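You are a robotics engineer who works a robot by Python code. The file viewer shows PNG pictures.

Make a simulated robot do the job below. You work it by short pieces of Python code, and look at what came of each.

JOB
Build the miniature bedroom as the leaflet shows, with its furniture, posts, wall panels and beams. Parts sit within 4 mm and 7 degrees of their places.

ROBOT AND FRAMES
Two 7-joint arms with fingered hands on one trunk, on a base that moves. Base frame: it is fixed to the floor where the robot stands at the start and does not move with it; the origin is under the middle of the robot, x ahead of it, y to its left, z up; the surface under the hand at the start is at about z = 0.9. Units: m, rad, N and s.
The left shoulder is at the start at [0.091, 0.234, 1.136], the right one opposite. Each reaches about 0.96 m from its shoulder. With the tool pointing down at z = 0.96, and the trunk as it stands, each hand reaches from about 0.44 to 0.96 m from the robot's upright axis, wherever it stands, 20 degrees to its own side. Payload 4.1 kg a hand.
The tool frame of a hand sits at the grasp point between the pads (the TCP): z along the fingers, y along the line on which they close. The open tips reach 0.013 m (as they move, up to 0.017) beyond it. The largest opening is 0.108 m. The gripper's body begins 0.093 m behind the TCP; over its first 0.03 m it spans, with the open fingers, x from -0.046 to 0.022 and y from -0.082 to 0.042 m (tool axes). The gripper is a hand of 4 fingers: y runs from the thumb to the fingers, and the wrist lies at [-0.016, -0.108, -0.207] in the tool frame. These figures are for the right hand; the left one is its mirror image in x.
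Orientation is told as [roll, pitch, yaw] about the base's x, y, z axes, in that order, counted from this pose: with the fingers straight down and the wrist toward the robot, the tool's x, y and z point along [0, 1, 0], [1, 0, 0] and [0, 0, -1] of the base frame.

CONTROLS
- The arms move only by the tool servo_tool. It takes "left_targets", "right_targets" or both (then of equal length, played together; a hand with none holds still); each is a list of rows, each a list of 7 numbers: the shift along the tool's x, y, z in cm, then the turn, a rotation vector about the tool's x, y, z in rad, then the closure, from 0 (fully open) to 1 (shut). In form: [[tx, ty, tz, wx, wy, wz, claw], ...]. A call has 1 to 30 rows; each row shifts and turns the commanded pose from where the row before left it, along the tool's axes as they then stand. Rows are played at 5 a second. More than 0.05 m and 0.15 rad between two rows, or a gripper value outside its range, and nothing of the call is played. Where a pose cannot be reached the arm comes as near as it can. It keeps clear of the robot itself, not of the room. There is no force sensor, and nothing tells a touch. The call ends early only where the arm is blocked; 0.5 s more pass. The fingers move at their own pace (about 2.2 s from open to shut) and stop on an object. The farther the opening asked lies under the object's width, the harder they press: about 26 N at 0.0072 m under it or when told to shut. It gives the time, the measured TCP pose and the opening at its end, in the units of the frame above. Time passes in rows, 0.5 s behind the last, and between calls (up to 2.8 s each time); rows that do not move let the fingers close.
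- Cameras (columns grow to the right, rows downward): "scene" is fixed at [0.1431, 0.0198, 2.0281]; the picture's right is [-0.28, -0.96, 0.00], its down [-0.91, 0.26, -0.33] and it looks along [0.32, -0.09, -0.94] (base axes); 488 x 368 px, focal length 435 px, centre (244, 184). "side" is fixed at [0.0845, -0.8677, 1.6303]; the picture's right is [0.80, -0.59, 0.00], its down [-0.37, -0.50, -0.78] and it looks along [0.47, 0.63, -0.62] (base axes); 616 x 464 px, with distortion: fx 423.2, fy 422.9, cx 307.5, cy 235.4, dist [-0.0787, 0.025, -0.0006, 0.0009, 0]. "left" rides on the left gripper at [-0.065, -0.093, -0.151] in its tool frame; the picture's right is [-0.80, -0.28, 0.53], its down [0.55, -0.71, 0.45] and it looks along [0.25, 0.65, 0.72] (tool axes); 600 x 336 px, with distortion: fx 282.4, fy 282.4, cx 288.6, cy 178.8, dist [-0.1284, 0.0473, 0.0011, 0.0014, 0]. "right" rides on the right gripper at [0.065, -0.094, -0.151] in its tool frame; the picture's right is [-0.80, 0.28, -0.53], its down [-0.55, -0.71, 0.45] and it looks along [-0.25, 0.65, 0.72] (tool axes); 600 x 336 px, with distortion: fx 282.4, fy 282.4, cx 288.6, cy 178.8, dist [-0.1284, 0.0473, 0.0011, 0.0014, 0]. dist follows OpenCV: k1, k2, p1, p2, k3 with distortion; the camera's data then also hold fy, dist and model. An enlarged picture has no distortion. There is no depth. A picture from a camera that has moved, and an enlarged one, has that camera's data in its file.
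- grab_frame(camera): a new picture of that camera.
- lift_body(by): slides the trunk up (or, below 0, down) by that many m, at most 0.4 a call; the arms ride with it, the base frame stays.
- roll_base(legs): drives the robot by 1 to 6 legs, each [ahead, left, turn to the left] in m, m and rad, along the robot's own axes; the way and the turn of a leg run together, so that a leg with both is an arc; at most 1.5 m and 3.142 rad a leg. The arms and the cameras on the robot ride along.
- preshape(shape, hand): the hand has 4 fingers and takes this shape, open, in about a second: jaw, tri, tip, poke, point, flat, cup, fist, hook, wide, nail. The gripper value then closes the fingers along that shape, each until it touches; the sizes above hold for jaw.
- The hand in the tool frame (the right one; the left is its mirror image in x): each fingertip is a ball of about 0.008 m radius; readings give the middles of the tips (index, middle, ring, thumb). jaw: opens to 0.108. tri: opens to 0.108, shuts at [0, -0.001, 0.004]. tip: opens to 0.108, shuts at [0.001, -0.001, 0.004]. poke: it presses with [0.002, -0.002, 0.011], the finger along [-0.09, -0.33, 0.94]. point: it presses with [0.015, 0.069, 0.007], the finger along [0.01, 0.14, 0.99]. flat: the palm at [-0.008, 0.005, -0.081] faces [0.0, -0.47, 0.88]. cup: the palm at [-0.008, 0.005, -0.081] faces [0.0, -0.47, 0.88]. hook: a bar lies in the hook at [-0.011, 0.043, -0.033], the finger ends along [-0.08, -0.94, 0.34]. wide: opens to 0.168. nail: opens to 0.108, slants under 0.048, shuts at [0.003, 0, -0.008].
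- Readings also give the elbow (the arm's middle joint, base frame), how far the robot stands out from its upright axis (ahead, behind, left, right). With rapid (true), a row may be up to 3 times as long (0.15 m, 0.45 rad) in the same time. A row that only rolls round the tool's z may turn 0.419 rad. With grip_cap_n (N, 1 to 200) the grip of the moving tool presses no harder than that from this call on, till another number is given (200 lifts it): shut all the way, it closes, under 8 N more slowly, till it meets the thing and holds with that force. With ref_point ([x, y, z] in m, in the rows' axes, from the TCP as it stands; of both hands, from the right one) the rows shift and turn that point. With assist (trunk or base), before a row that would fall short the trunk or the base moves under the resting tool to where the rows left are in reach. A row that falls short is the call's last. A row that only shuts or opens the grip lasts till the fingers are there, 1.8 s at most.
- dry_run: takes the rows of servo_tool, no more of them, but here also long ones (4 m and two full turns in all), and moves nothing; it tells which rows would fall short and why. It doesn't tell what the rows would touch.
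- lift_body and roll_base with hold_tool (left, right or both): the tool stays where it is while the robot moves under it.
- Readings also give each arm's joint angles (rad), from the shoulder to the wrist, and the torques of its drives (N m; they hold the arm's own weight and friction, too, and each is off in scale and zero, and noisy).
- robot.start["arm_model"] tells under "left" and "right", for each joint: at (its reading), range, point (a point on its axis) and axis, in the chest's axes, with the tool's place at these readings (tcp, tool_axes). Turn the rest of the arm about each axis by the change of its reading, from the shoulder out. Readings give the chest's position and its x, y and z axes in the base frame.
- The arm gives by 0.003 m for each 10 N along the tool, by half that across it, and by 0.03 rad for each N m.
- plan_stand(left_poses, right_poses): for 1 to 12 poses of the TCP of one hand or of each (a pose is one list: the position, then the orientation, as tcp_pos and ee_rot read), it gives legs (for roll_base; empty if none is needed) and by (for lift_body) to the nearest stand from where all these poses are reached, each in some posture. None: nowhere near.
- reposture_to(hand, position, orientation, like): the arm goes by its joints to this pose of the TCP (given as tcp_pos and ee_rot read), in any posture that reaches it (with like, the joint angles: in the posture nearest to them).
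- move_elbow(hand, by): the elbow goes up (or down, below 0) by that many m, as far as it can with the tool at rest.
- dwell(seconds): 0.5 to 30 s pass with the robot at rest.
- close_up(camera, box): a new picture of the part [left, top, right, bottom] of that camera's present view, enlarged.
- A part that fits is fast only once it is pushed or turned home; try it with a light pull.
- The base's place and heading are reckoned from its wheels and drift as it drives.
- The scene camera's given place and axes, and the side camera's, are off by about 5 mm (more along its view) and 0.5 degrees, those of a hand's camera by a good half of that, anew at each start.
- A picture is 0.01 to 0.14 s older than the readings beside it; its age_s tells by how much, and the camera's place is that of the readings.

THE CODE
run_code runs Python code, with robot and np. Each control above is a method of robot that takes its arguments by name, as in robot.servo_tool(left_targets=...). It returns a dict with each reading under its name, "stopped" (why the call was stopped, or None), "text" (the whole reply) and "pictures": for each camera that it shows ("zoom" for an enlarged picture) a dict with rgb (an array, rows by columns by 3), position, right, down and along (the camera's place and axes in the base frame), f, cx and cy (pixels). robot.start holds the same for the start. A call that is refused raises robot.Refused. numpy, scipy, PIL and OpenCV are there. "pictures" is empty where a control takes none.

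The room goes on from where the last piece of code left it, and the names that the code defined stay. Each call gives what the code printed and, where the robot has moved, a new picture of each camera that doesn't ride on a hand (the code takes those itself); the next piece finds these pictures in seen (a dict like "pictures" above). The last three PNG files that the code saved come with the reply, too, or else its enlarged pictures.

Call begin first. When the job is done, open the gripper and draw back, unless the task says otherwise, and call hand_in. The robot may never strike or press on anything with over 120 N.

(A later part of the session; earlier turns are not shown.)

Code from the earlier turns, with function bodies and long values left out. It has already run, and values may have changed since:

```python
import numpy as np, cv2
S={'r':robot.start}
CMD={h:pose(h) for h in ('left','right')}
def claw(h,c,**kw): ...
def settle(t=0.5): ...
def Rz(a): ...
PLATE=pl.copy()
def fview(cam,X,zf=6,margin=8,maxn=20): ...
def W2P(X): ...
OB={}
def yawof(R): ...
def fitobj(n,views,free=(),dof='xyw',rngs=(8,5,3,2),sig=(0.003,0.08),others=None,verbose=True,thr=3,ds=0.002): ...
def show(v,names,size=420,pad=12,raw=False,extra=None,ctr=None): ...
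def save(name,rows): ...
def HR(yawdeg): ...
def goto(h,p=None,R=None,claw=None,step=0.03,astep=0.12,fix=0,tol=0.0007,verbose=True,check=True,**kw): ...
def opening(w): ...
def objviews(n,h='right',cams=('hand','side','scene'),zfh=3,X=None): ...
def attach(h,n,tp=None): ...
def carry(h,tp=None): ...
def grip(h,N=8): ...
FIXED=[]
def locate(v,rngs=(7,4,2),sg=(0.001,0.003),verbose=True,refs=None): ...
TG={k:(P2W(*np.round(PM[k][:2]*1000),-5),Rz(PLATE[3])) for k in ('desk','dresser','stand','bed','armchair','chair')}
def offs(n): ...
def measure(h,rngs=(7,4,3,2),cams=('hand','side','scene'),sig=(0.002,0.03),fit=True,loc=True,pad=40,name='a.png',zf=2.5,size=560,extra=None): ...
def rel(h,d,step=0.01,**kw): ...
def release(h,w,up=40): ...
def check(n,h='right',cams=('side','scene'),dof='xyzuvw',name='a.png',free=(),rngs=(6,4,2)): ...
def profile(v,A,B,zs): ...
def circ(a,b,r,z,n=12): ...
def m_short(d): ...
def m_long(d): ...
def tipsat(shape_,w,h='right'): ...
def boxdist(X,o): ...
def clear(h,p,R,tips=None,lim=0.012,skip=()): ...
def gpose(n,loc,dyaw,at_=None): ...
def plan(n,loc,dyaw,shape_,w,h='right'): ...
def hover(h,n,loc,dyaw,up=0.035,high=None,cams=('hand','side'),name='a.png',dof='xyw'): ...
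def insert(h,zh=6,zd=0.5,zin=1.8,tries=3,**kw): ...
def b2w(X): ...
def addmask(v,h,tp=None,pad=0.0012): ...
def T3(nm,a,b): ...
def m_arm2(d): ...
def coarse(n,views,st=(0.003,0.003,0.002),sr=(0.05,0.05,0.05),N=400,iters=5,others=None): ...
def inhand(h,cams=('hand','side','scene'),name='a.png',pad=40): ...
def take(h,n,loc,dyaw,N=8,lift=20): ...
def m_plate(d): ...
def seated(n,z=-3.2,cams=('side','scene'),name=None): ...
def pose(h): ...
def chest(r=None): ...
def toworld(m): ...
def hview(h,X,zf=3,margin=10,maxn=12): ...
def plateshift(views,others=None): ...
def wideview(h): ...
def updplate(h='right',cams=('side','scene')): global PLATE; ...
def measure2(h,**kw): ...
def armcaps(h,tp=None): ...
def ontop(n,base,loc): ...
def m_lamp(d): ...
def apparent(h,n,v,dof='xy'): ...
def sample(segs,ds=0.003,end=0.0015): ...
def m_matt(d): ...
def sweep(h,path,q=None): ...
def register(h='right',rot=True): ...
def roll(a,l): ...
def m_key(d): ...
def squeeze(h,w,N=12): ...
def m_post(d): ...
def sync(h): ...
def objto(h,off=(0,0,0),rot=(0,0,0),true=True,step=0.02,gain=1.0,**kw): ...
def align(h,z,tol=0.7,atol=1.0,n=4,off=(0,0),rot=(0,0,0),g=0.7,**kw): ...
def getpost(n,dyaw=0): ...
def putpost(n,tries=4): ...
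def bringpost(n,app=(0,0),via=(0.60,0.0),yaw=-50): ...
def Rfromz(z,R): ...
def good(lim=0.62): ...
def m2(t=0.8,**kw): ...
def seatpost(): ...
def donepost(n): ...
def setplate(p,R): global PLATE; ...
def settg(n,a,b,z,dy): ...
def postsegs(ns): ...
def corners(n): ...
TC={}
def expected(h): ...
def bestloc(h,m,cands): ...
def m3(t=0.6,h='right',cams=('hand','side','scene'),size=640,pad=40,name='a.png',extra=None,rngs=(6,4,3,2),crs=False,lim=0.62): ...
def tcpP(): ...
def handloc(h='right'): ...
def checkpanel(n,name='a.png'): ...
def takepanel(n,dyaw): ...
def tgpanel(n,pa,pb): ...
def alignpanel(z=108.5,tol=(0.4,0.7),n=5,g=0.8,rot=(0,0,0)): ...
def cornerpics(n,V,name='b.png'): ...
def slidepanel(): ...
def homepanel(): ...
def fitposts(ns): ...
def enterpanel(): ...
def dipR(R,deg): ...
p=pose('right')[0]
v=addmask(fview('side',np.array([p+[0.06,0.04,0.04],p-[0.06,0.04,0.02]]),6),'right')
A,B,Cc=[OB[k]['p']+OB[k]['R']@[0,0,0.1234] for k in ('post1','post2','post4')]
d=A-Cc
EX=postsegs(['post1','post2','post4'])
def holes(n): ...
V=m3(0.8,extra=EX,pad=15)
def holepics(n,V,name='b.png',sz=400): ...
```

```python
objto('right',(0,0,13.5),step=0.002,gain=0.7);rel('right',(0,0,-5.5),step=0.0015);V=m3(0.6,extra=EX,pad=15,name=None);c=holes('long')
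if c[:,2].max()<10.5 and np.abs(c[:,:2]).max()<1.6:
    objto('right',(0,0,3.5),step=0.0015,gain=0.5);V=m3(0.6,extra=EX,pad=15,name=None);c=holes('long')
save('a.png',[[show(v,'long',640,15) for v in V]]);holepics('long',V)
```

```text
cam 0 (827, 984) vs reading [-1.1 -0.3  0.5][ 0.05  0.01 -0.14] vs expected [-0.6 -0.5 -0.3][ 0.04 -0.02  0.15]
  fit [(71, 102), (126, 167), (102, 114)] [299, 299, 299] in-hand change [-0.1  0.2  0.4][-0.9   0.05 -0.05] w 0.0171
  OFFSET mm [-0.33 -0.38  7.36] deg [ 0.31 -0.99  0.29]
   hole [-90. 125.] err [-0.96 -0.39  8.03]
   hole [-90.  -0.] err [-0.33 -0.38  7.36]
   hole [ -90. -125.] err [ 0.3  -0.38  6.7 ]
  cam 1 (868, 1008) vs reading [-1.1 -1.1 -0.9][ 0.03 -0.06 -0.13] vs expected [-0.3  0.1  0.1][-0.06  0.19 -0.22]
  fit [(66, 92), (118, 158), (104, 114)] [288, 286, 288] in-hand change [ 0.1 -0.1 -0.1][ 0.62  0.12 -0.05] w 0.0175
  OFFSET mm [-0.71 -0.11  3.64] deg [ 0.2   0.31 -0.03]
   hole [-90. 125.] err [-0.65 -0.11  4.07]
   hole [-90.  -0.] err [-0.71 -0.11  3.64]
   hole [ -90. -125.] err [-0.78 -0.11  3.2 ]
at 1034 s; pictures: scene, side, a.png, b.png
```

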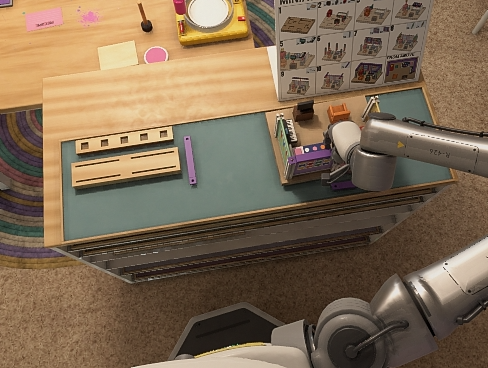

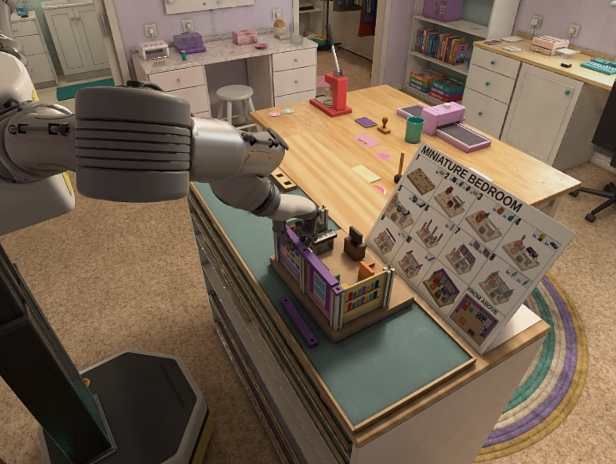

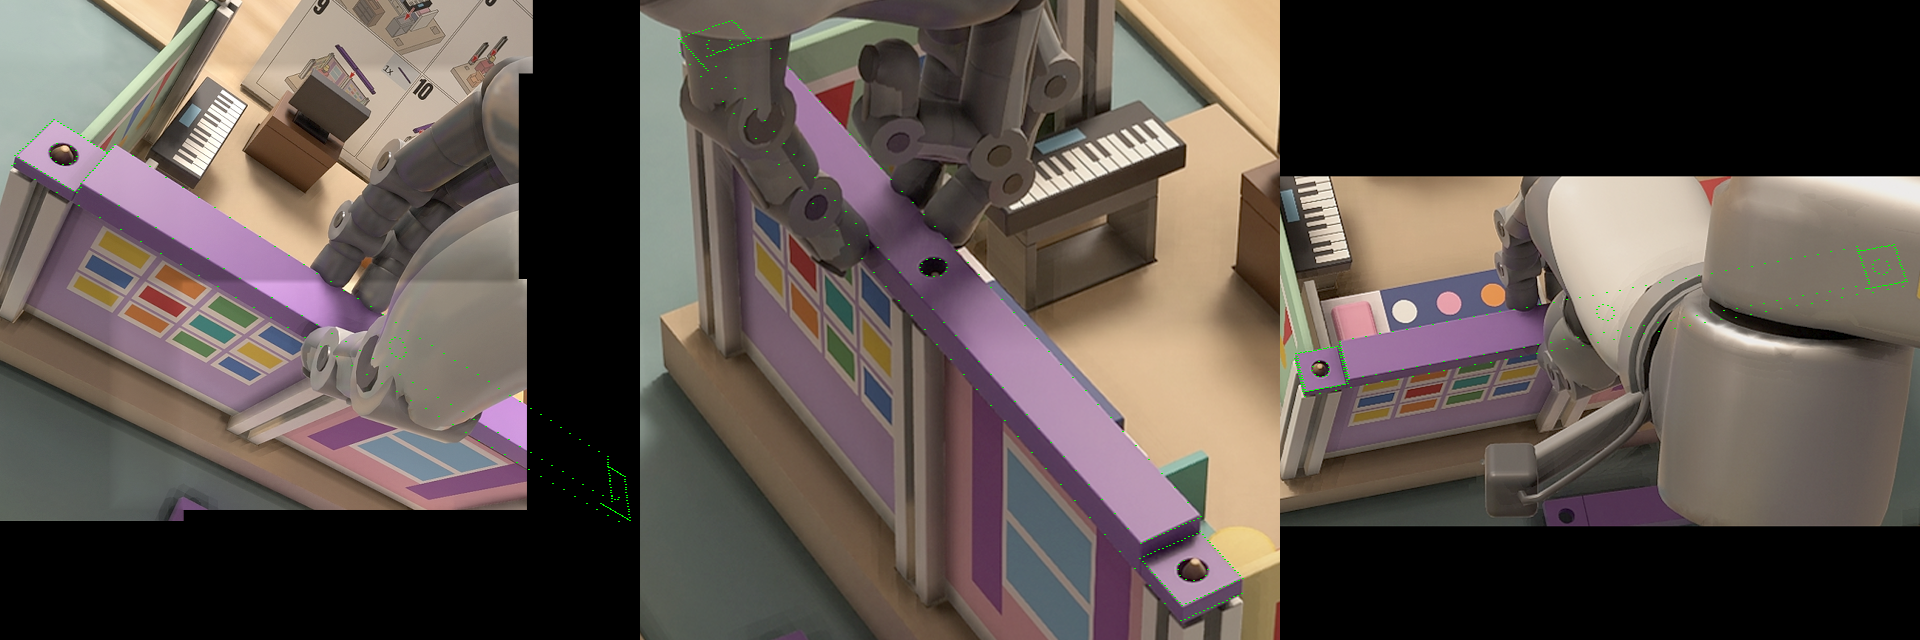

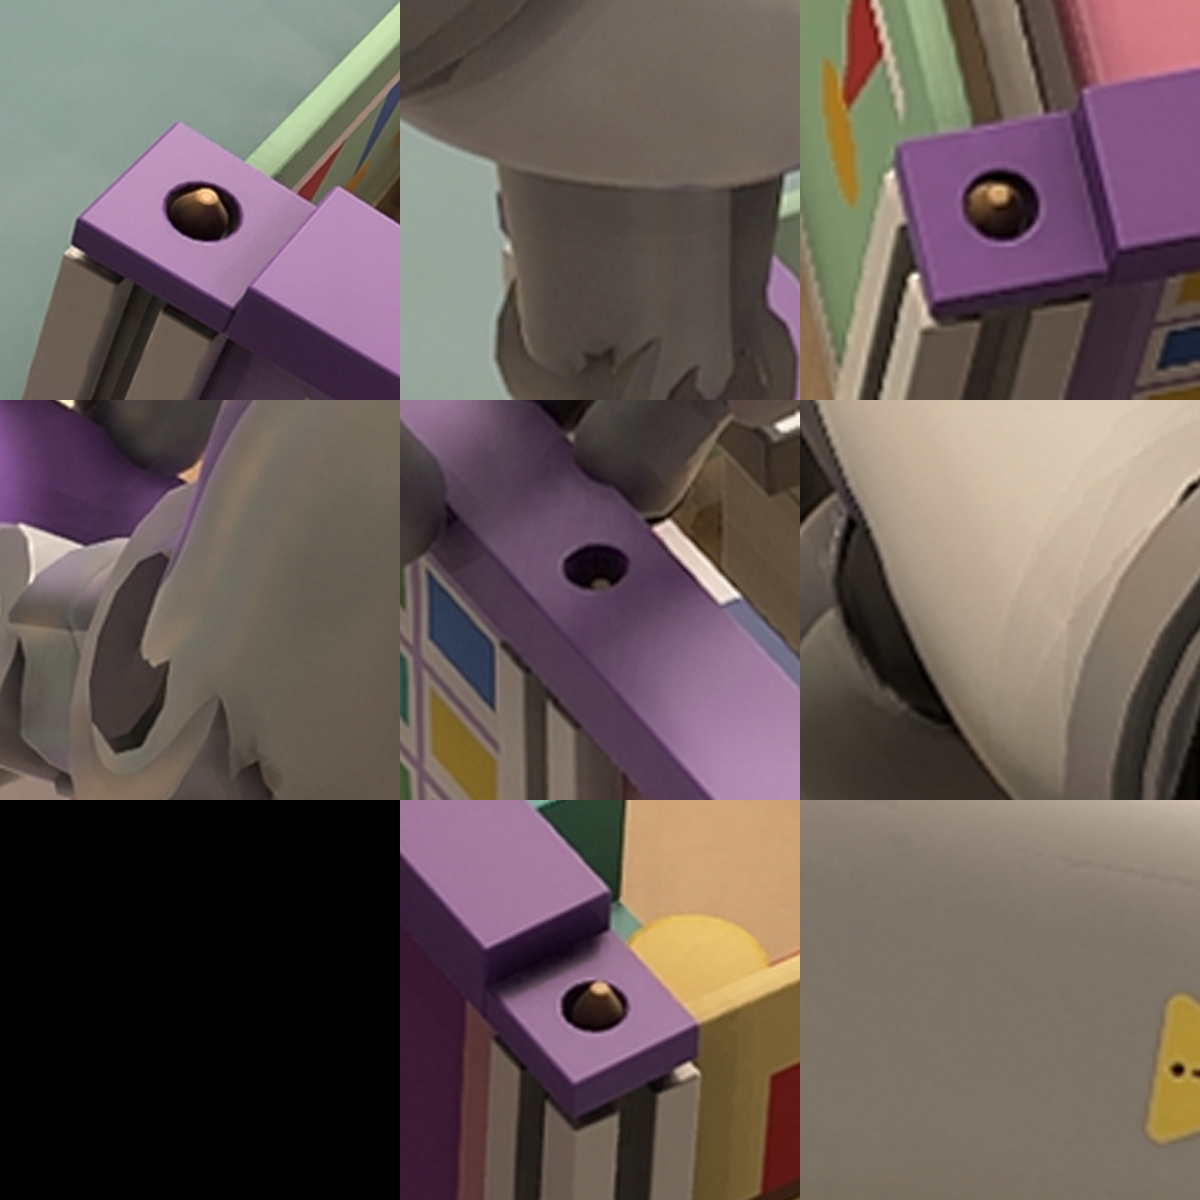

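```python
rel('right',(0.4,0,-4.4),step=0.0015);V=m3(0.6,extra=None,pad=15);c=holes('long')
```

```text
cam 0 (849, 993) vs reading [ 0.3 -0.8  0.1][-0.03  0.04 -0.14] vs expected [ 0.5 -0.1  1.4][0.05 0.03 0.06]
  fit [(66, 95), (125, 161), (82, 109)] [273, 273, 269] in-hand change [-0.5 -0.7 -1.4][ 2.28 -0.12  0.06] w 0.0164
  OFFSET mm [-0.68 -0.55  1.93] deg [ 0.17  2.63 -0.1 ]
   hole [-90. 125.] err [-0.46 -0.55  2.3 ]
   hole [-90.  -0.] err [-0.68 -0.55  1.93]
   hole [ -90. -125.] err [-0.9  -0.55  1.57]
at 1036 s; pictures: scene, side, a.png
```

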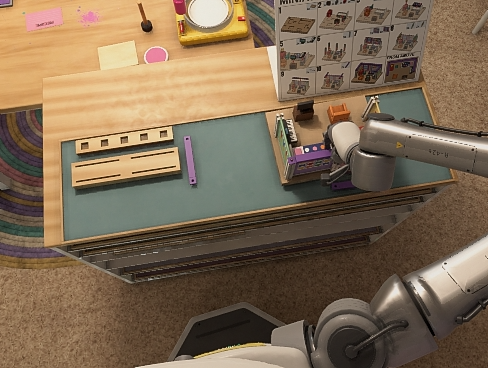

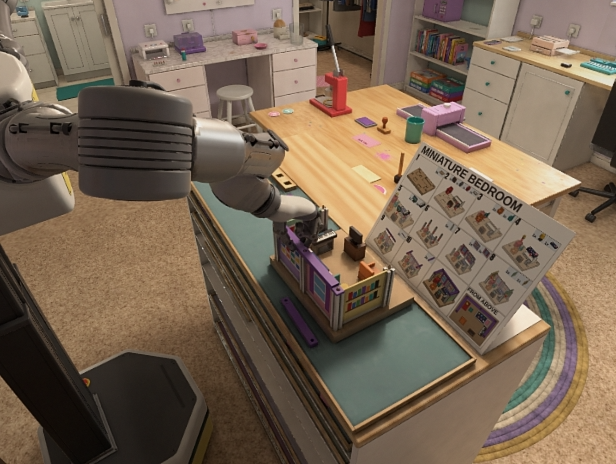

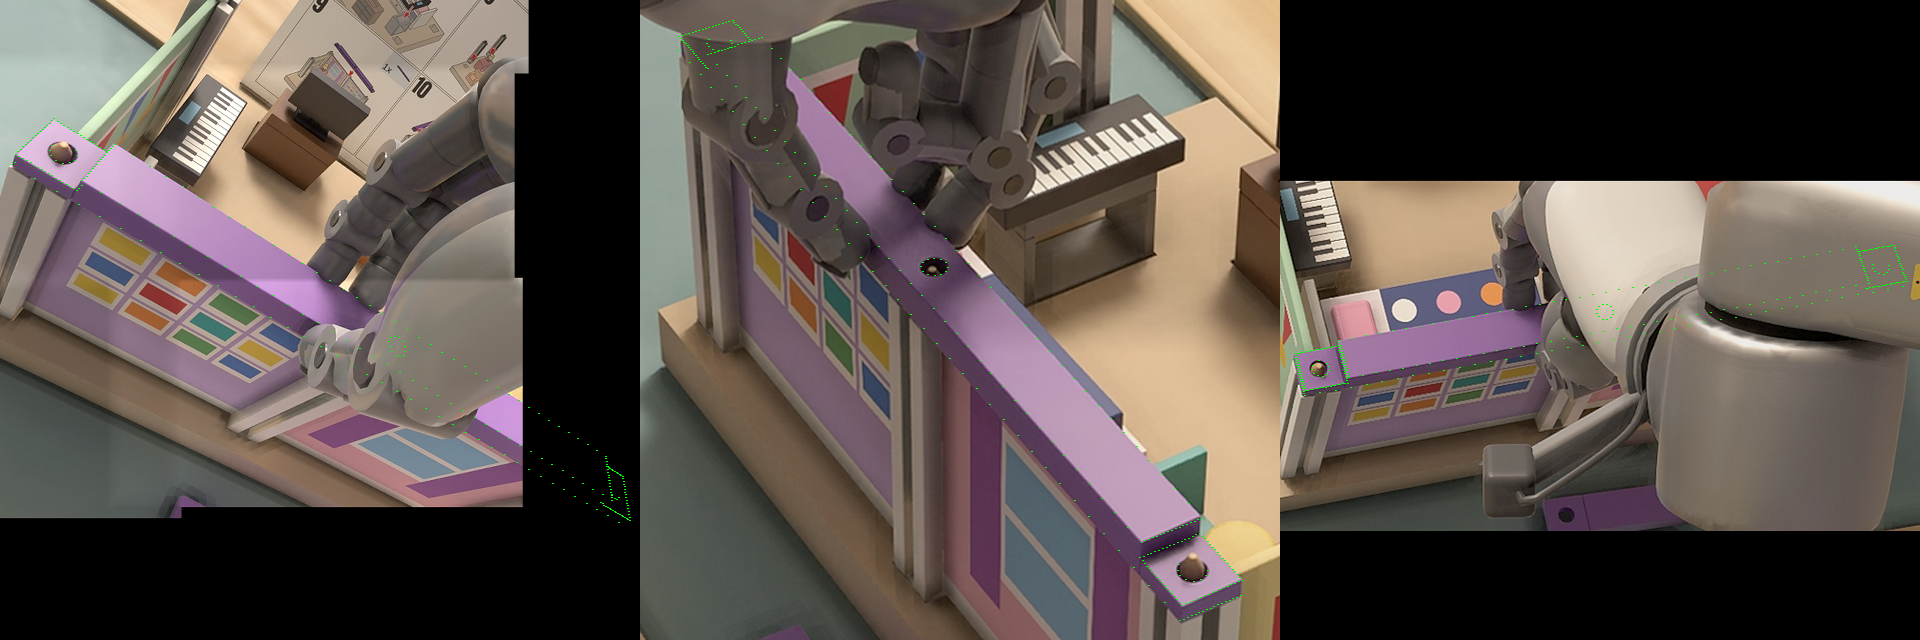

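```python
release('right',30,0);rel('right',(0,0,15),step=0.005);rel('right',(0,0,40),step=0.02);TC.pop('right',None)
goto('right',[0.60,0.10,1.13],HR(-20))
V=updplate();V=objviews('long','right',('side','scene'));fitobj('long',V,dof='xyzuvw',rngs=(4,3,2),sig=(0.002,0.03));c=holes('long')
rows=[]
for l in [(0,125,0),(0,0,0),(0,-125,0)]:
    c=TG['long'][0]+TG['long'][1]@np.array(l)/1000;ctr=[c+np.array([i,j,k])/1000 for i in(-11,11) for j in(-11,11) for k in (-8,14)]
    rows.append([show(v,'long',600,2,raw=True,ctr=ctr) for v in V])
save('a.png',[[r[0] for r in rows],[r[1] for r in rows]])
```

```text
open 0.0317
right [0.5994 0.1012 1.1305] yaw -20.0 err [-0.6  1.2  0.5][ 0.23 -0.02 -0.  ] w 0.0317 q [ 1.91  0.62 -1.72  1.7  -1.85  1.34 -1.25]
plate [ 0.5699 -0.3323  0.9323] P [0.04 0.01 0.  ] yaw -5.51 rel 0.01 tilt [0. 0.] {} [(54, 58), (58, 58)]
long [ 0.48   -0.3238  1.0385] P [-90.35  -0.14 106.14] yaw -5.65 rel -0.14 tilt [ 2.5  -0.09] {} [(185, 252), (119, 131)]
   hole [-90. 125.] err [ 0.24 -0.13  1.25]
   hole [-90.  -0.] err [-0.03 -0.13  1.07]
   hole [ -90. -125.] err [-0.31 -0.13  0.9 ]
at 1044 s; pictures: scene, side, a.png
```

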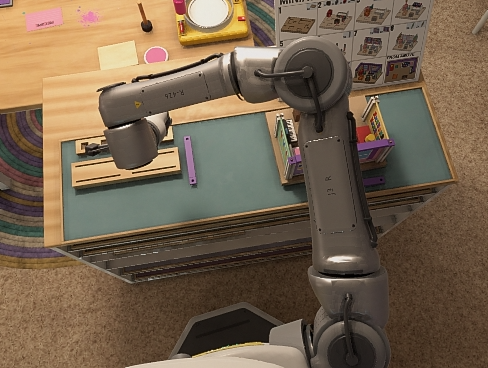

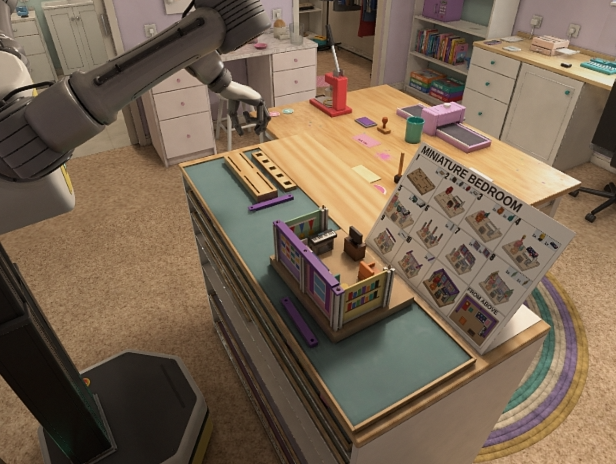

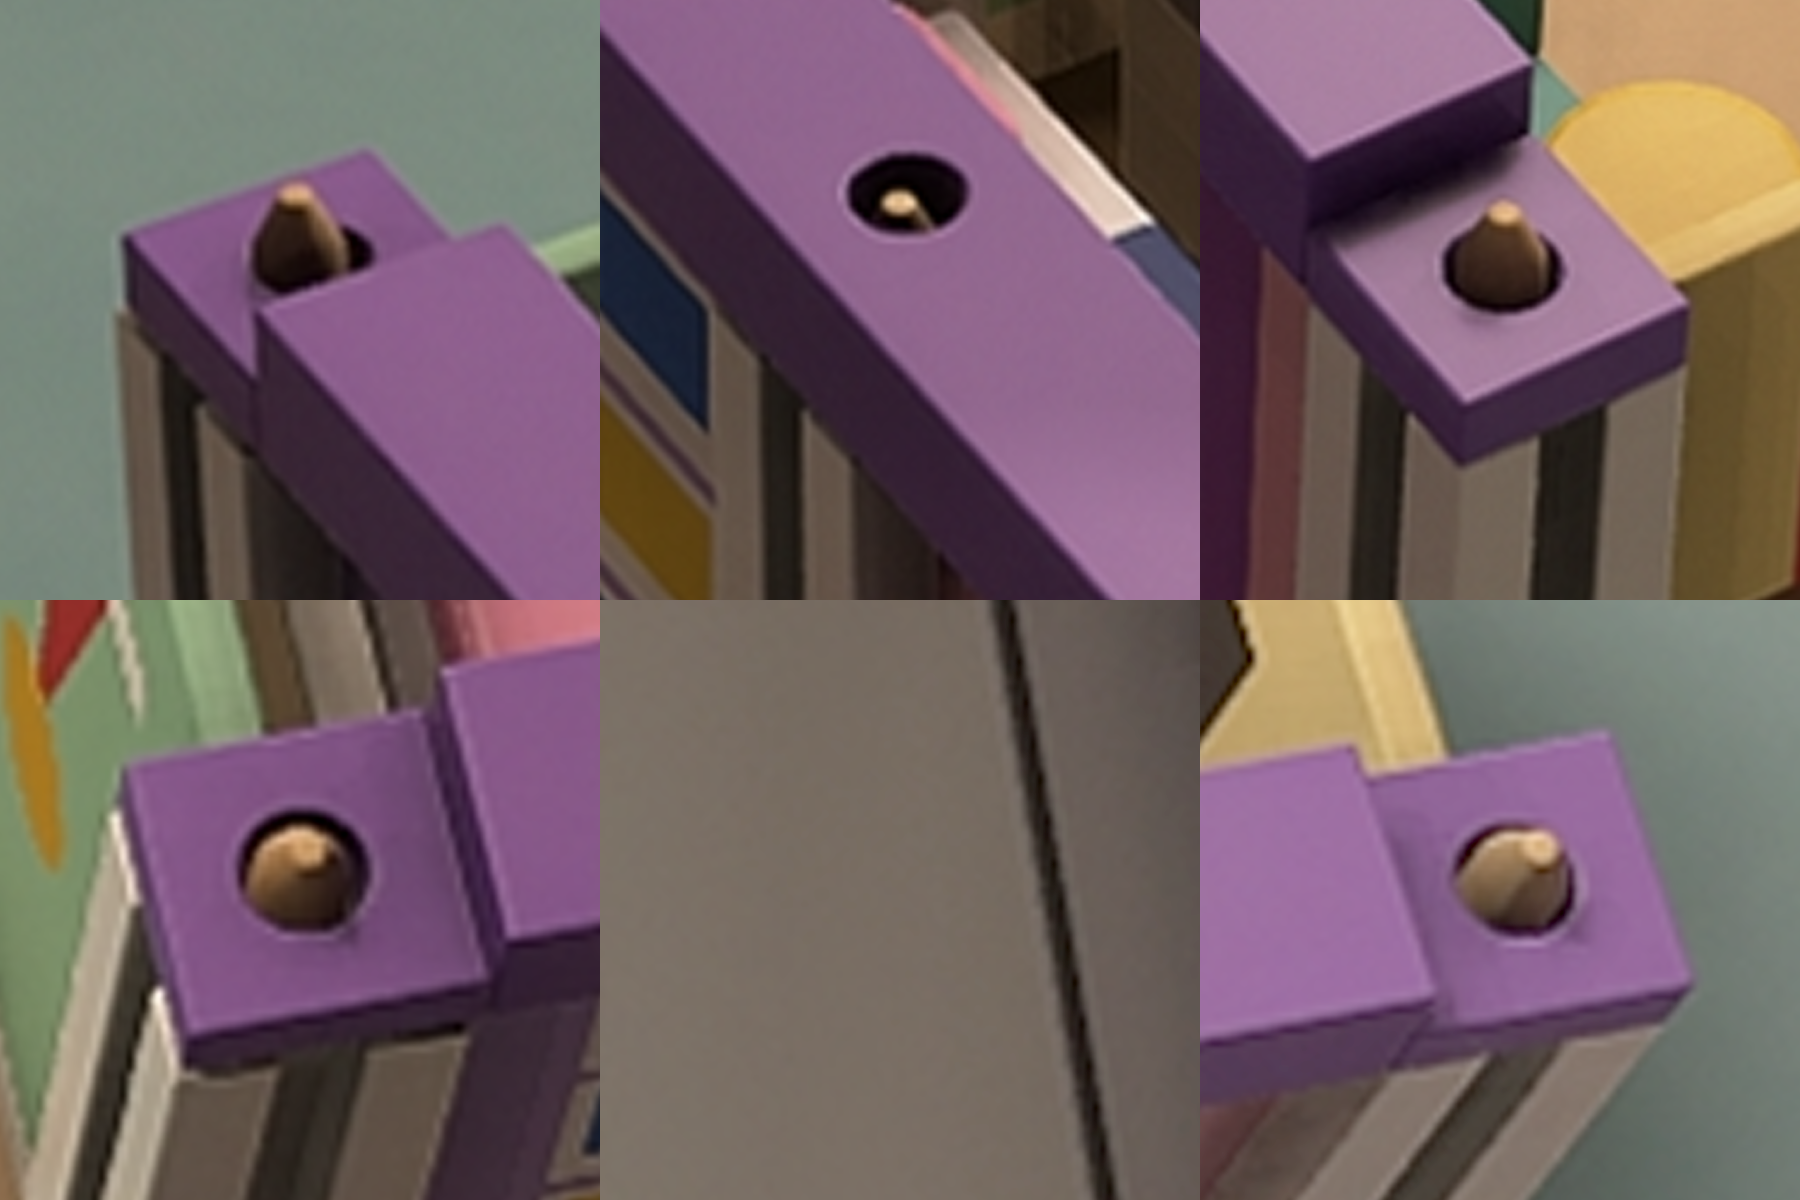

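```python
o=OB['long'];o['R']=Rz(np.radians(yawof(o['R'])))
fitobj('long',V,free=('h','w','Lm'),dof='xyzuw',rngs=(4,3,2,2),sig=(0.002,0.03));c=holes('long')
save('a.png',[[show(v,'long',950,10) for v in V]])
```

```text
long [ 0.4804 -0.3239  1.0372] P [-89.94  -0.27 104.91] yaw -5.68 rel -0.17 tilt [-0.  0.] {'h': np.float64(12.1), 'w': np.float64(17.6), 'Lm': np.float64(230.6)} [(235, 251), (129, 133)]
   hole [-90. 125.] err [ 0.71 -0.26 -0.17]
   hole [-90.  -0.] err [ 0.38 -0.26 -0.16]
   hole [ -90. -125.] err [ 0.05 -0.26 -0.16]
at 1044 s; pictures: a.png
```

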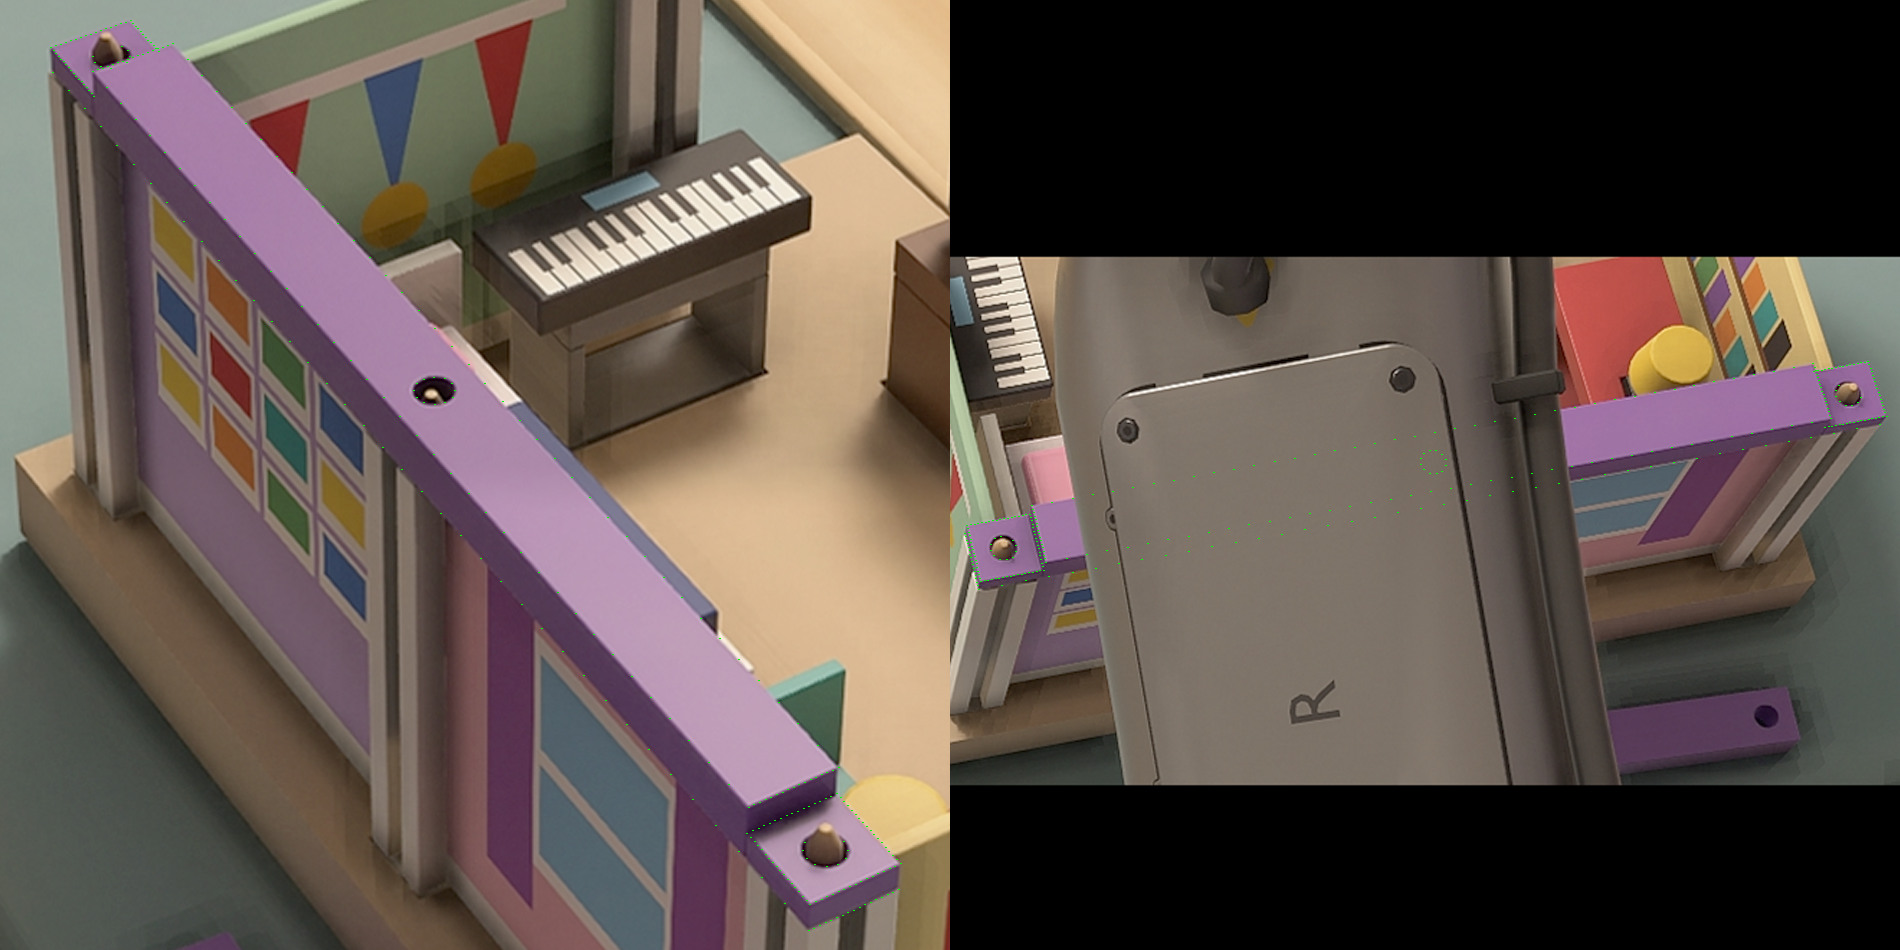

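```python
FIXED.append('long');TG['long']=(TG['long'][0]-[0,0,0.00016],TG['long'][1])
for n in ['beamA','beamB']: OB[n]['d']['h']=12.0;OB[n]['d']['w']=17.7;OB[n]['p'][2]=0.9085
goto('right',[0.62,-0.06,1.13],HR(-97))
for n in ['beamA','rack','prack']:
    V=objviews(n,'right',('side','scene'));fitobj(n,V,dof='xyzw' if n=='beamA' else 'xyw',free=() if n=='beamA' else ('la','lb','h'),rngs=(6,4,3,2),sig=(0.002,0.03))
fitposts(['post0','post1','post3','post4'])
def tgbeam(n,pa,pb):
    A,B=[OB[k]['p']+OB[k]['R']@[0,0,0.1234] for k in (pa,pb)];d=A-B
    TG[n]=(np.r_[(A+B)[:2]/2,PLATE[2]+0.1049],Rz(np.arctan2(d[1],d[0])));print('TG',W2P(TG[n][0]).round(2),yawof(TG[n][1])-np.degrees(PLATE[3]),np.linalg.norm(d))
tgbeam('beamA','post0','post1');tgbeam('beamB','post3','post4')
for x in (0,48,54):
    p,R=gpose('beamA',(x,0,12.5),-90);R=dipR(R,-3);print(x,clear('right',p,R,tipsat('tri',26,'right'),lim=0.02))
p,R=gpose('beamA',(53,0,12.5),-90,TG['beamA']);print(clear('right',p,dipR(R,-3),tipsat('tri',30,'right'),lim=0.03,skip=['beamA']))
```

```text
right [ 0.6197 -0.0626  1.1306] yaw -97.1 err [-0.3 -2.6  0.6][ 0.1  -0.13 -0.12] w 0.0317 q [ 1.82  0.7  -1.82  1.36 -1.46  1.78 -0.54]
beamA [0.6194 0.0406 0.9082] P [ 13.46 375.91 -24.07] yaw -7.23 rel -1.72 tilt [0. 0.] {} [(190, 197), (158, 202)]
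rack [0.6426 0.2107 0.91  ] P [ 20.24 547.48 -22.31] yaw -7.26 rel -1.76 tilt [0. 0.] {'la': np.float64(67.6), 'lb': np.float64(291.3), 'h': np.float64(25.6)} [(206, 242), (196, 229)]
prack [0.7262 0.1938 0.91  ] P [105.   538.71 -22.31] yaw -7.23 rel -1.72 tilt [0. 0.] {'la': np.float64(39.8), 'lb': np.float64(255.2), 'h': np.float64(15.4)} [(126, 186), (173, 178)]
post0 [ 0.28 -0.19 -0.04] [-0.02  0.02 -0.01] [(160, 165), (230, 251)] top [ 0.32 -0.15 -0.04]
post1 [-0.23  0.04 -0.1 ] [-0.02 -0.03 -0.31] [(172, 184), (293, 307)] top [-0.29  0.09 -0.1 ]
post3 [ 0.13 -0.39 -0.  ] [-0.03 -0.01  0.05] [(215, 220), (55, 60)] top [ 0.12 -0.33 -0.  ]
   kept old
post4 [-0.4  -0.31  0.12] [-0.01 -0.01 -0.03] [(277, 282), (197, 199)] top [-0.42 -0.29  0.12]
TG [-27.48 124.97 104.9 ] -0.10694515382054082 0.12560139479952817
TG [ -27.63 -125.31  104.9 ] -0.01598421378455761 0.1255986816964738
0 {'rack': (-9.5, 't3'), 'beamA': (2.0, 't3'), 'mat': (-2.8, 't3')}
48 {'rack': (0.6, 't2'), 'prack': (13.1, 't3'), 'beamA': (2.0, 't3'), 'mat': (-2.8, 't3')}
54 {'rack': (6.5, 't2'), 'prack': (8.0, 't3'), 'beamA': (2.0, 't3'), 'mat': (-2.8, 't3')}
{'post0': (6.5, 't3'), 'green': (12.5, 't3')}
at 1047 s; pictures: scene, side, 4454_zoom.png, 4456_zoom.png, 4458_zoom.png
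```

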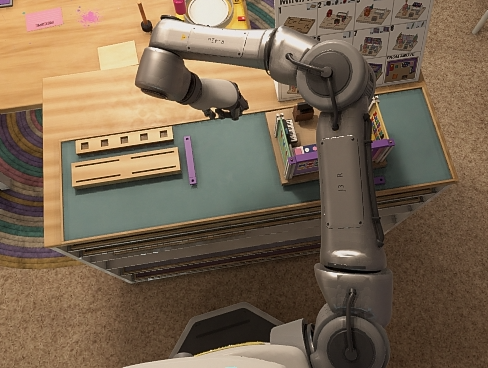

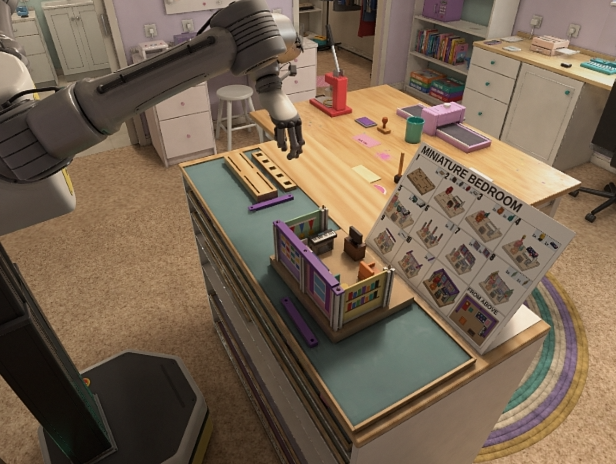

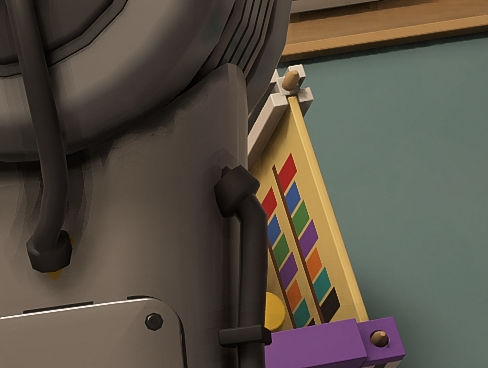

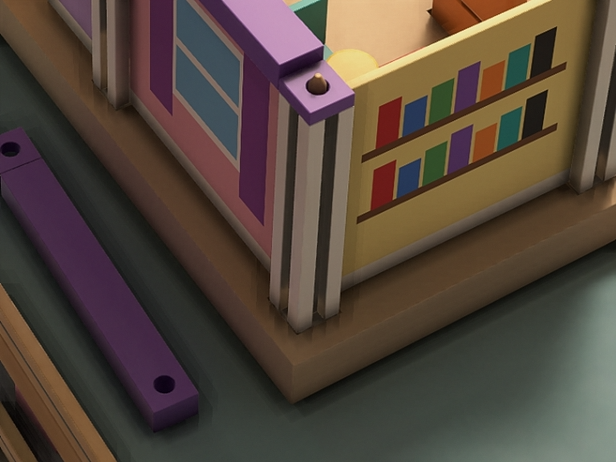

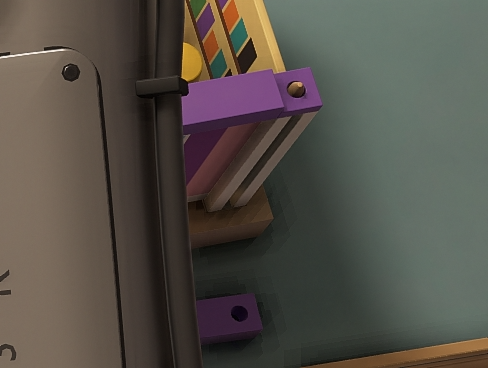

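```python
claw('right',opening(26));o=OB['beamA']
p,R=gpose('beamA',(53,0,0),-90);R=dipR(R,-3);p[2]=0.9215
goto('right',[p[0],p[1],1.05],R);goto('right',p+[0,0,0.03],R,step=0.02,fix=1)
V=objviews('beamA','right',('hand','side','scene'));print(S['r']['right_fingertips'])
p0=o['p'].copy();R0_=o['R'].copy();fitobj('beamA',V[:1],dof='xy',rngs=(8,4,2));ap=o['p']-p0;print('apparent',ap*1000);o['p']=p0;o['R']=R0_
save('a.png',[[show(v,'beamA',640,40) for v in V]])
```

```text
right [0.6709 0.0333 1.0517] yaw -97.4 err [-1.1 -0.6  1.7][ 0.18 -0.14 -0.17] w 0.0256 q [ 1.71  0.31 -1.85  0.87 -1.49  1.79 -0.64]
right [0.6722 0.034  0.9516] yaw -97.3 err [0.2 0.1 0.1][ 0.28 -0.21 -0.06] w 0.0256 q [ 1.56  0.2  -1.89  0.72 -1.55  1.69 -0.65]
[[0.0087, 0.0214, 0.0054], [-0.0093, 0.0214, 0.004], [-0.0263, -0.0077, -0.0594], [-0.0004, -0.0222, 0.0028]]
beamA [0.6212 0.0422 0.9082] P [ 15.08 377.68 -24.07] yaw -7.23 rel -1.72 tilt [0. 0.] {} [(65, 76)]
apparent [1.7811 1.6004 0.    ]
at 1052 s; pictures: scene, side, a.png
```

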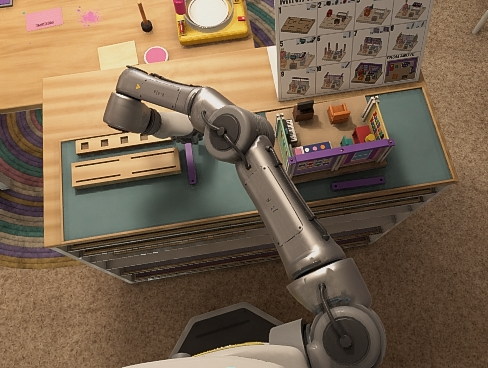

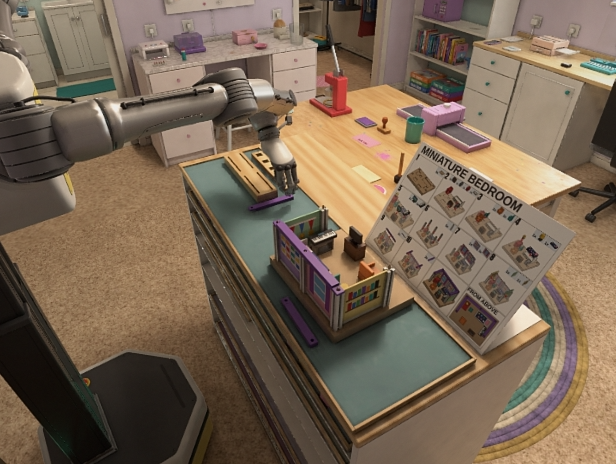

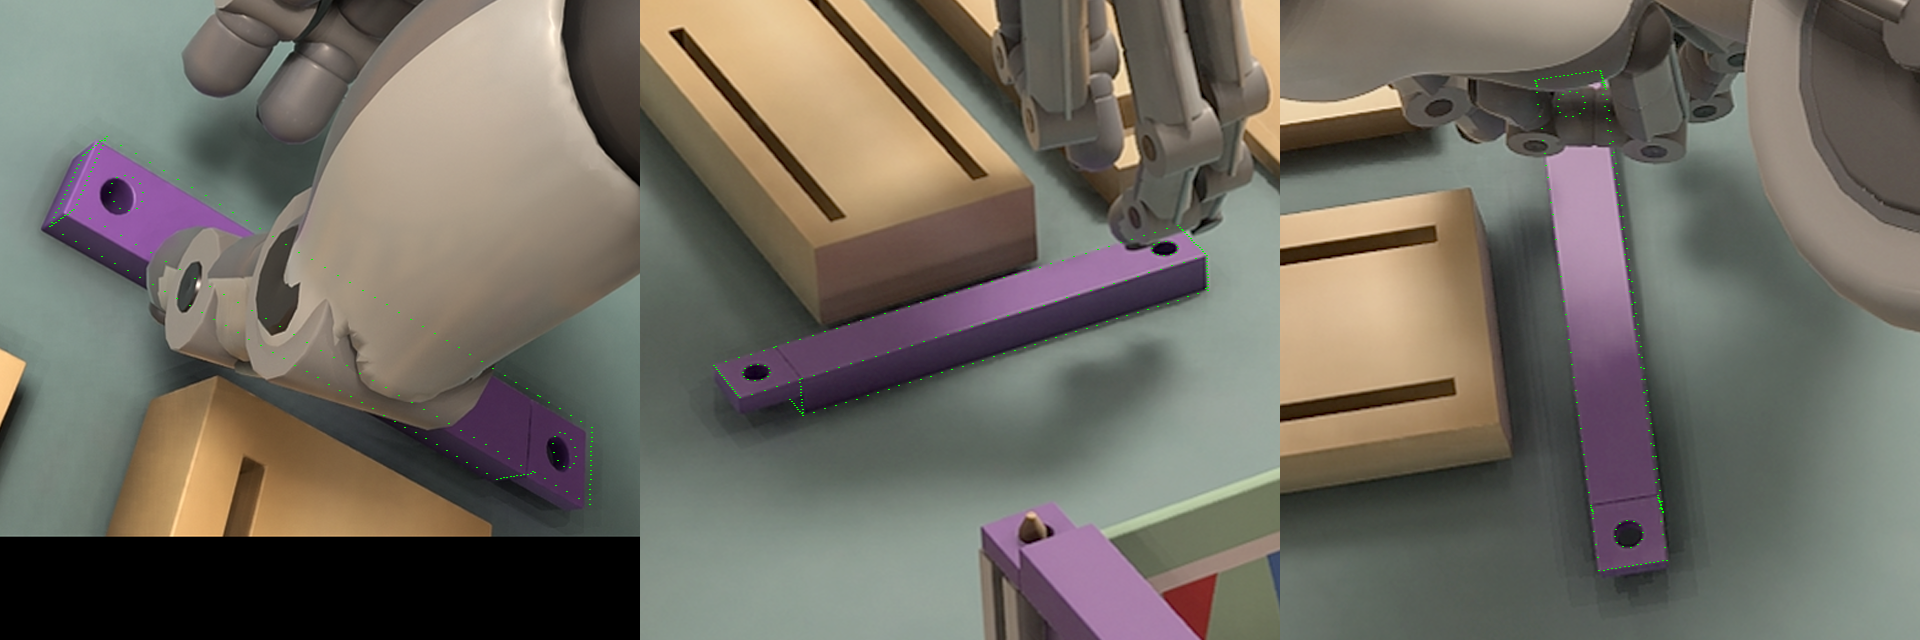

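```python
def takebeam(n,p,R):
    goto('right',p+[0,0,0.006],R,step=0.006,fix=1);rel('right',(0,0,-6),step=0.002);settle(0.3);print(pose('right')[0])
    squeeze('right',19,N=14);squeeze('right',9,N=14);settle(0.8);print(pose('right')[0])
    attach('right',n);rel('right',(0,0,16),step=0.003);settle(1.0);print(S['r']['right_gripper_width'],S['r']['right_fingertips'])
    V=inhand('right',cams=('hand','side','scene'),name=None);settle(2);V=inhand('right',cams=('hand','side','scene'),name=None)
    save('a.png',[[show(v,n,640,30) for v in V]]);return V
V=takebeam('beamA',p+ap*0.7,R)
```

```text
right [0.6733 0.0348 0.927 ] yaw -97.3 err [ 0.1 -0.3 -0.5][ 0.17 -0.19 -0.06] w 0.0256 q [ 1.52  0.16 -1.9   0.65 -1.56  1.67 -0.67]
Traceback (most recent call last):
  File "code198", line 7, in <module>
    V=takebeam('beamA',p+ap*0.7,R)
  File "code198", line 2, in takebeam
    goto('right',p+[0,0,0.006],R,step=0.006,fix=1);rel('right',(0,0,-6),step=0.002);settle(0.3);print(pose('right')[0])
                                                                                    ~~~~~~^^^^^
  File "code20", line 4, in settle
    return upd(robot.dwell(seconds=t))
               ~~~~~~~~~~~^^^^^^^^^^^
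Refused: 0.3 is not a number from 0.5 to 30
at 1054 s; pictures: scene, side
```

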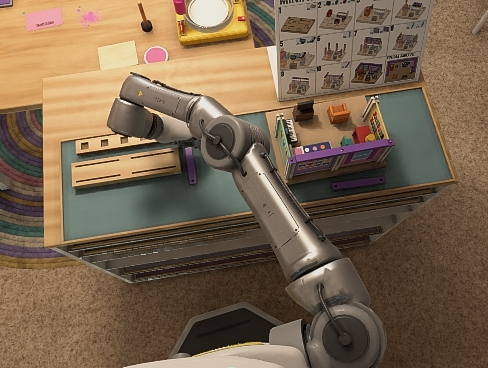

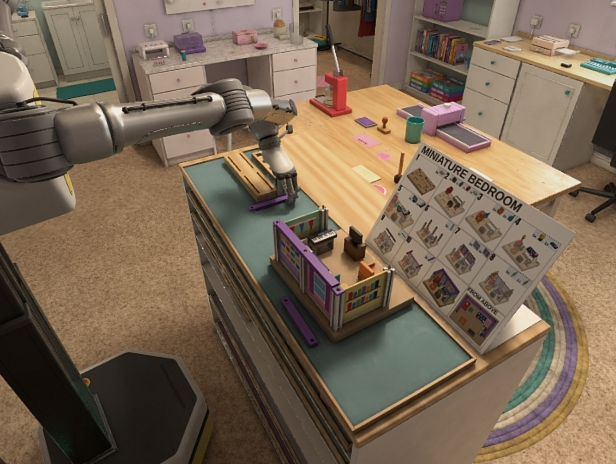

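```python
def gripbeam(n):
    print(pose('right')[0])
    squeeze('right',19,N=14);squeeze('right',9,N=14);settle(0.8);print(pose('right')[0])
    attach('right',n);rel('right',(0,0,16),step=0.003);settle(1.0);print(S['r']['right_gripper_width'],S['r']['right_fingertips'])
    V=inhand('right',cams=('hand','side','scene'),name=None);settle(2);V=inhand('right',cams=('hand','side','scene'),name=None)
    save('a.png',[[show(v,n,640,30) for v in V]]);return V
V=gripbeam('beamA')
```

```text
[0.675  0.0346 0.9216]
w 0.0171 [[8.9, 15.6, 4.5], [-8.5, 16.0, 3.7], [-27.0, -5.2, -67.2], [-0.7, -14.9, 2.8]]
w 0.0172 [[9.6, 15.0, 4.1], [-8.9, 15.1, 4.6], [-26.0, -4.6, -71.6], [-1.2, -13.6, 2.1]]
[0.6742 0.034  0.9214]
0.0173 [[0.0096, 0.015, 0.0041], [-0.0098, 0.0157, 0.0038], [-0.026, -0.0046, -0.0716], [-0.0012, -0.0136, 0.0021]]
  coarse [ 0.3 -2.4 -1.6][-0.16 -0.63  0.77]
beamA [0.6194 0.0393 0.923 ] P [ 13.53 374.6   -9.33] yaw -6.72 rel -1.21 tilt [-0.54  1.61] {} [(37, 54), (64, 119), (87, 121)]
  rel [-54.5688   2.4081  15.0477]
  coarse [-0.1  0.7  0.3][ 0.93  0.01 -0.49]
beamA [0.619 0.04  0.923] P [ 13.11 375.25  -9.33] yaw -7.4 rel -1.9 tilt [-0.37  1.53] {} [(35, 56), (69, 118), (112, 128)]
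  rel [-55.0079   1.7684  15.0133]
at 1064 s; pictures: scene, side, a.png
```

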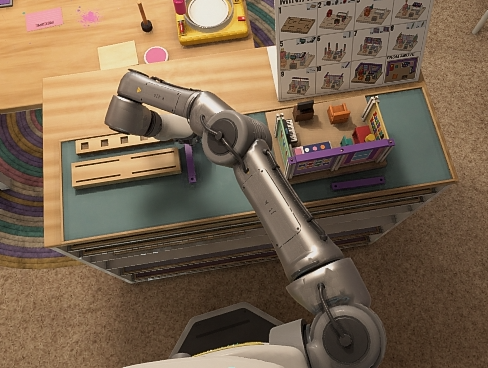

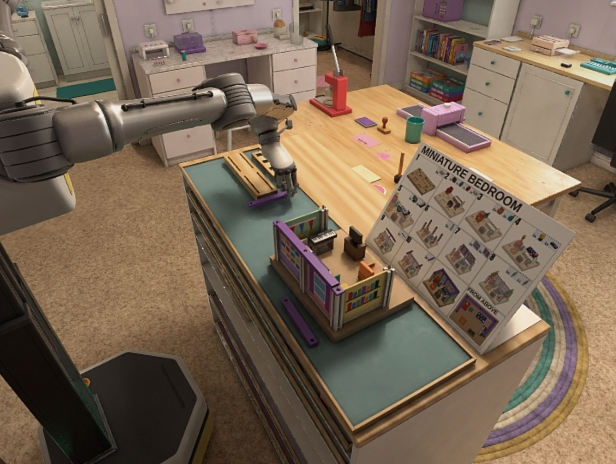

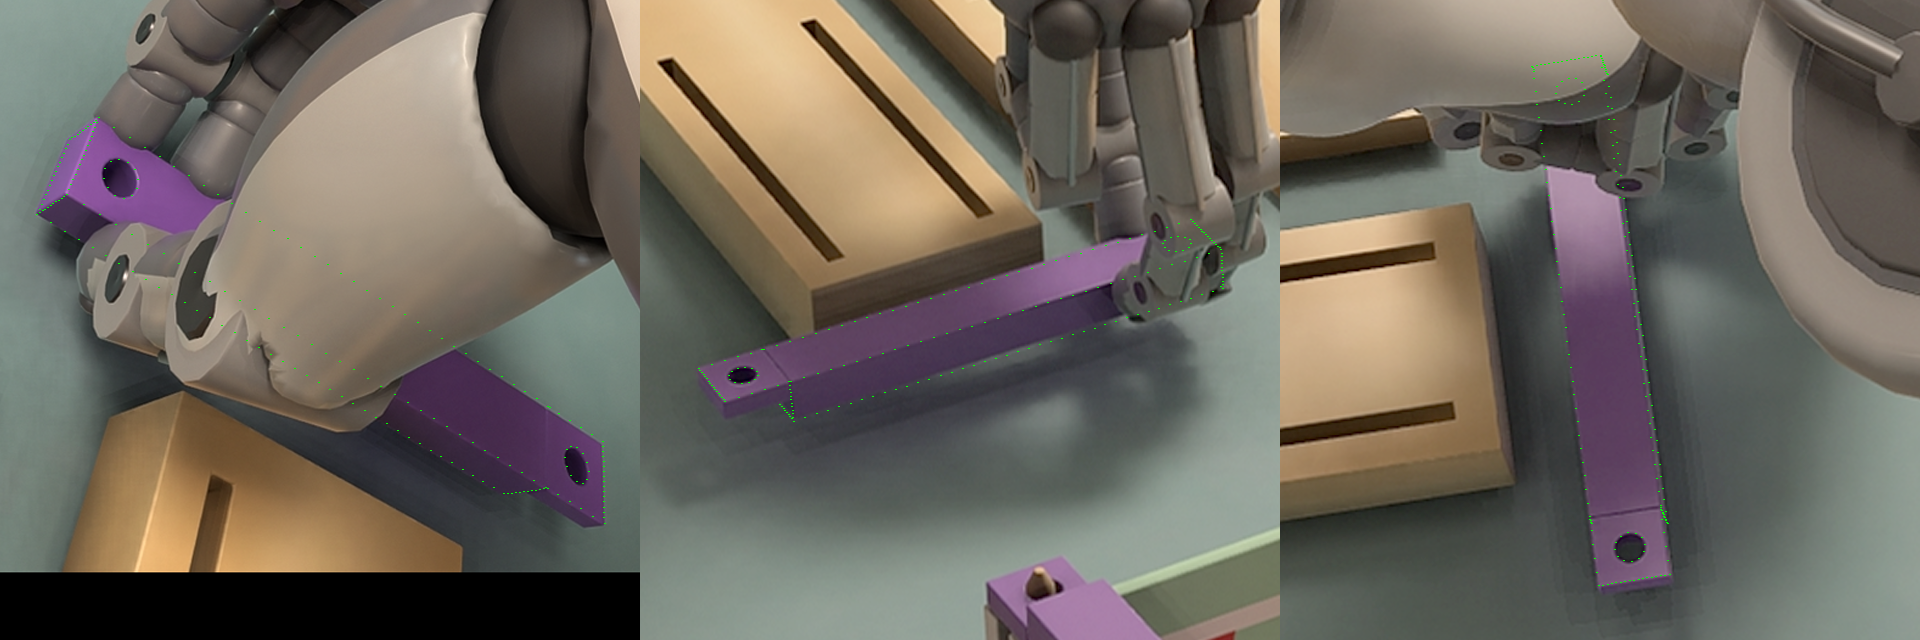

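```python
rel('right',(0,0,155),step=0.02)
objto('right',(0,0,34),true=False,step=0.025,astep=0.05)
EX=postsegs(['post0','post1','long']);TC.pop('right',None)
V=m3(1.0,extra=EX,pad=25,crs=True,name=None,lim=0.55);c=holes('beamA')
objto('right',(0.3,0.4,17),step=0.004,gain=0.9);V=m3(0.8,extra=EX,pad=25,lim=0.55);c=holes('beamA')
```

```text
right [ 0.6085 -0.2082  1.0838] yaw -95.8 err [-1.1  0.2 -2.2][-0.14 -0.   -0.32] w 0.0163 q [ 1.75  0.96 -1.92  1.51 -1.61  1.66 -0.65]
  cam 1 (799, 1147) vs reading [-0.4 -0.6  0.3][ 0.04  0.14 -0.14] vs expected [-0.4 -0.6  0.3][ 0.04  0.14 -0.14]
  fit [(40, 52), (83, 120), (118, 132)] [241, 241, 241] in-hand change [ 0.9  0.  -1.6][ 1.25  0.29 -1.79] w 0.0163
  OFFSET mm [-0.8  -0.56 33.77] deg [ 1.14 -0.13  1.33]
   hole [ 35. 125.] err [-0.82  0.89 33.93]
   hole [-90. 125.] err [-0.79 -2.01 33.62]
  cam 2 (803, 1096) vs reading [ 0.2 -1.4  0.3][-0.02  0.07 -0.04] vs expected [ 0.3  0.2 -0.1][ 0.16 -0.14  0.33]
  fit [(37, 45), (81, 118), (122, 131)] [240, 240, 240] in-hand change [-0.2 -0.3 -0.5][-0.08 -0.41  0.2 ] w 0.017
  OFFSET mm [ 0.34  0.55 17.31] deg [0.22 0.27 0.24]
   hole [ 35. 125.] err [ 0.33  0.81 17.02]
   hole [-90. 125.] err [ 0.34  0.29 17.6 ]
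at 1073 s; pictures: scene, side, a.png
```

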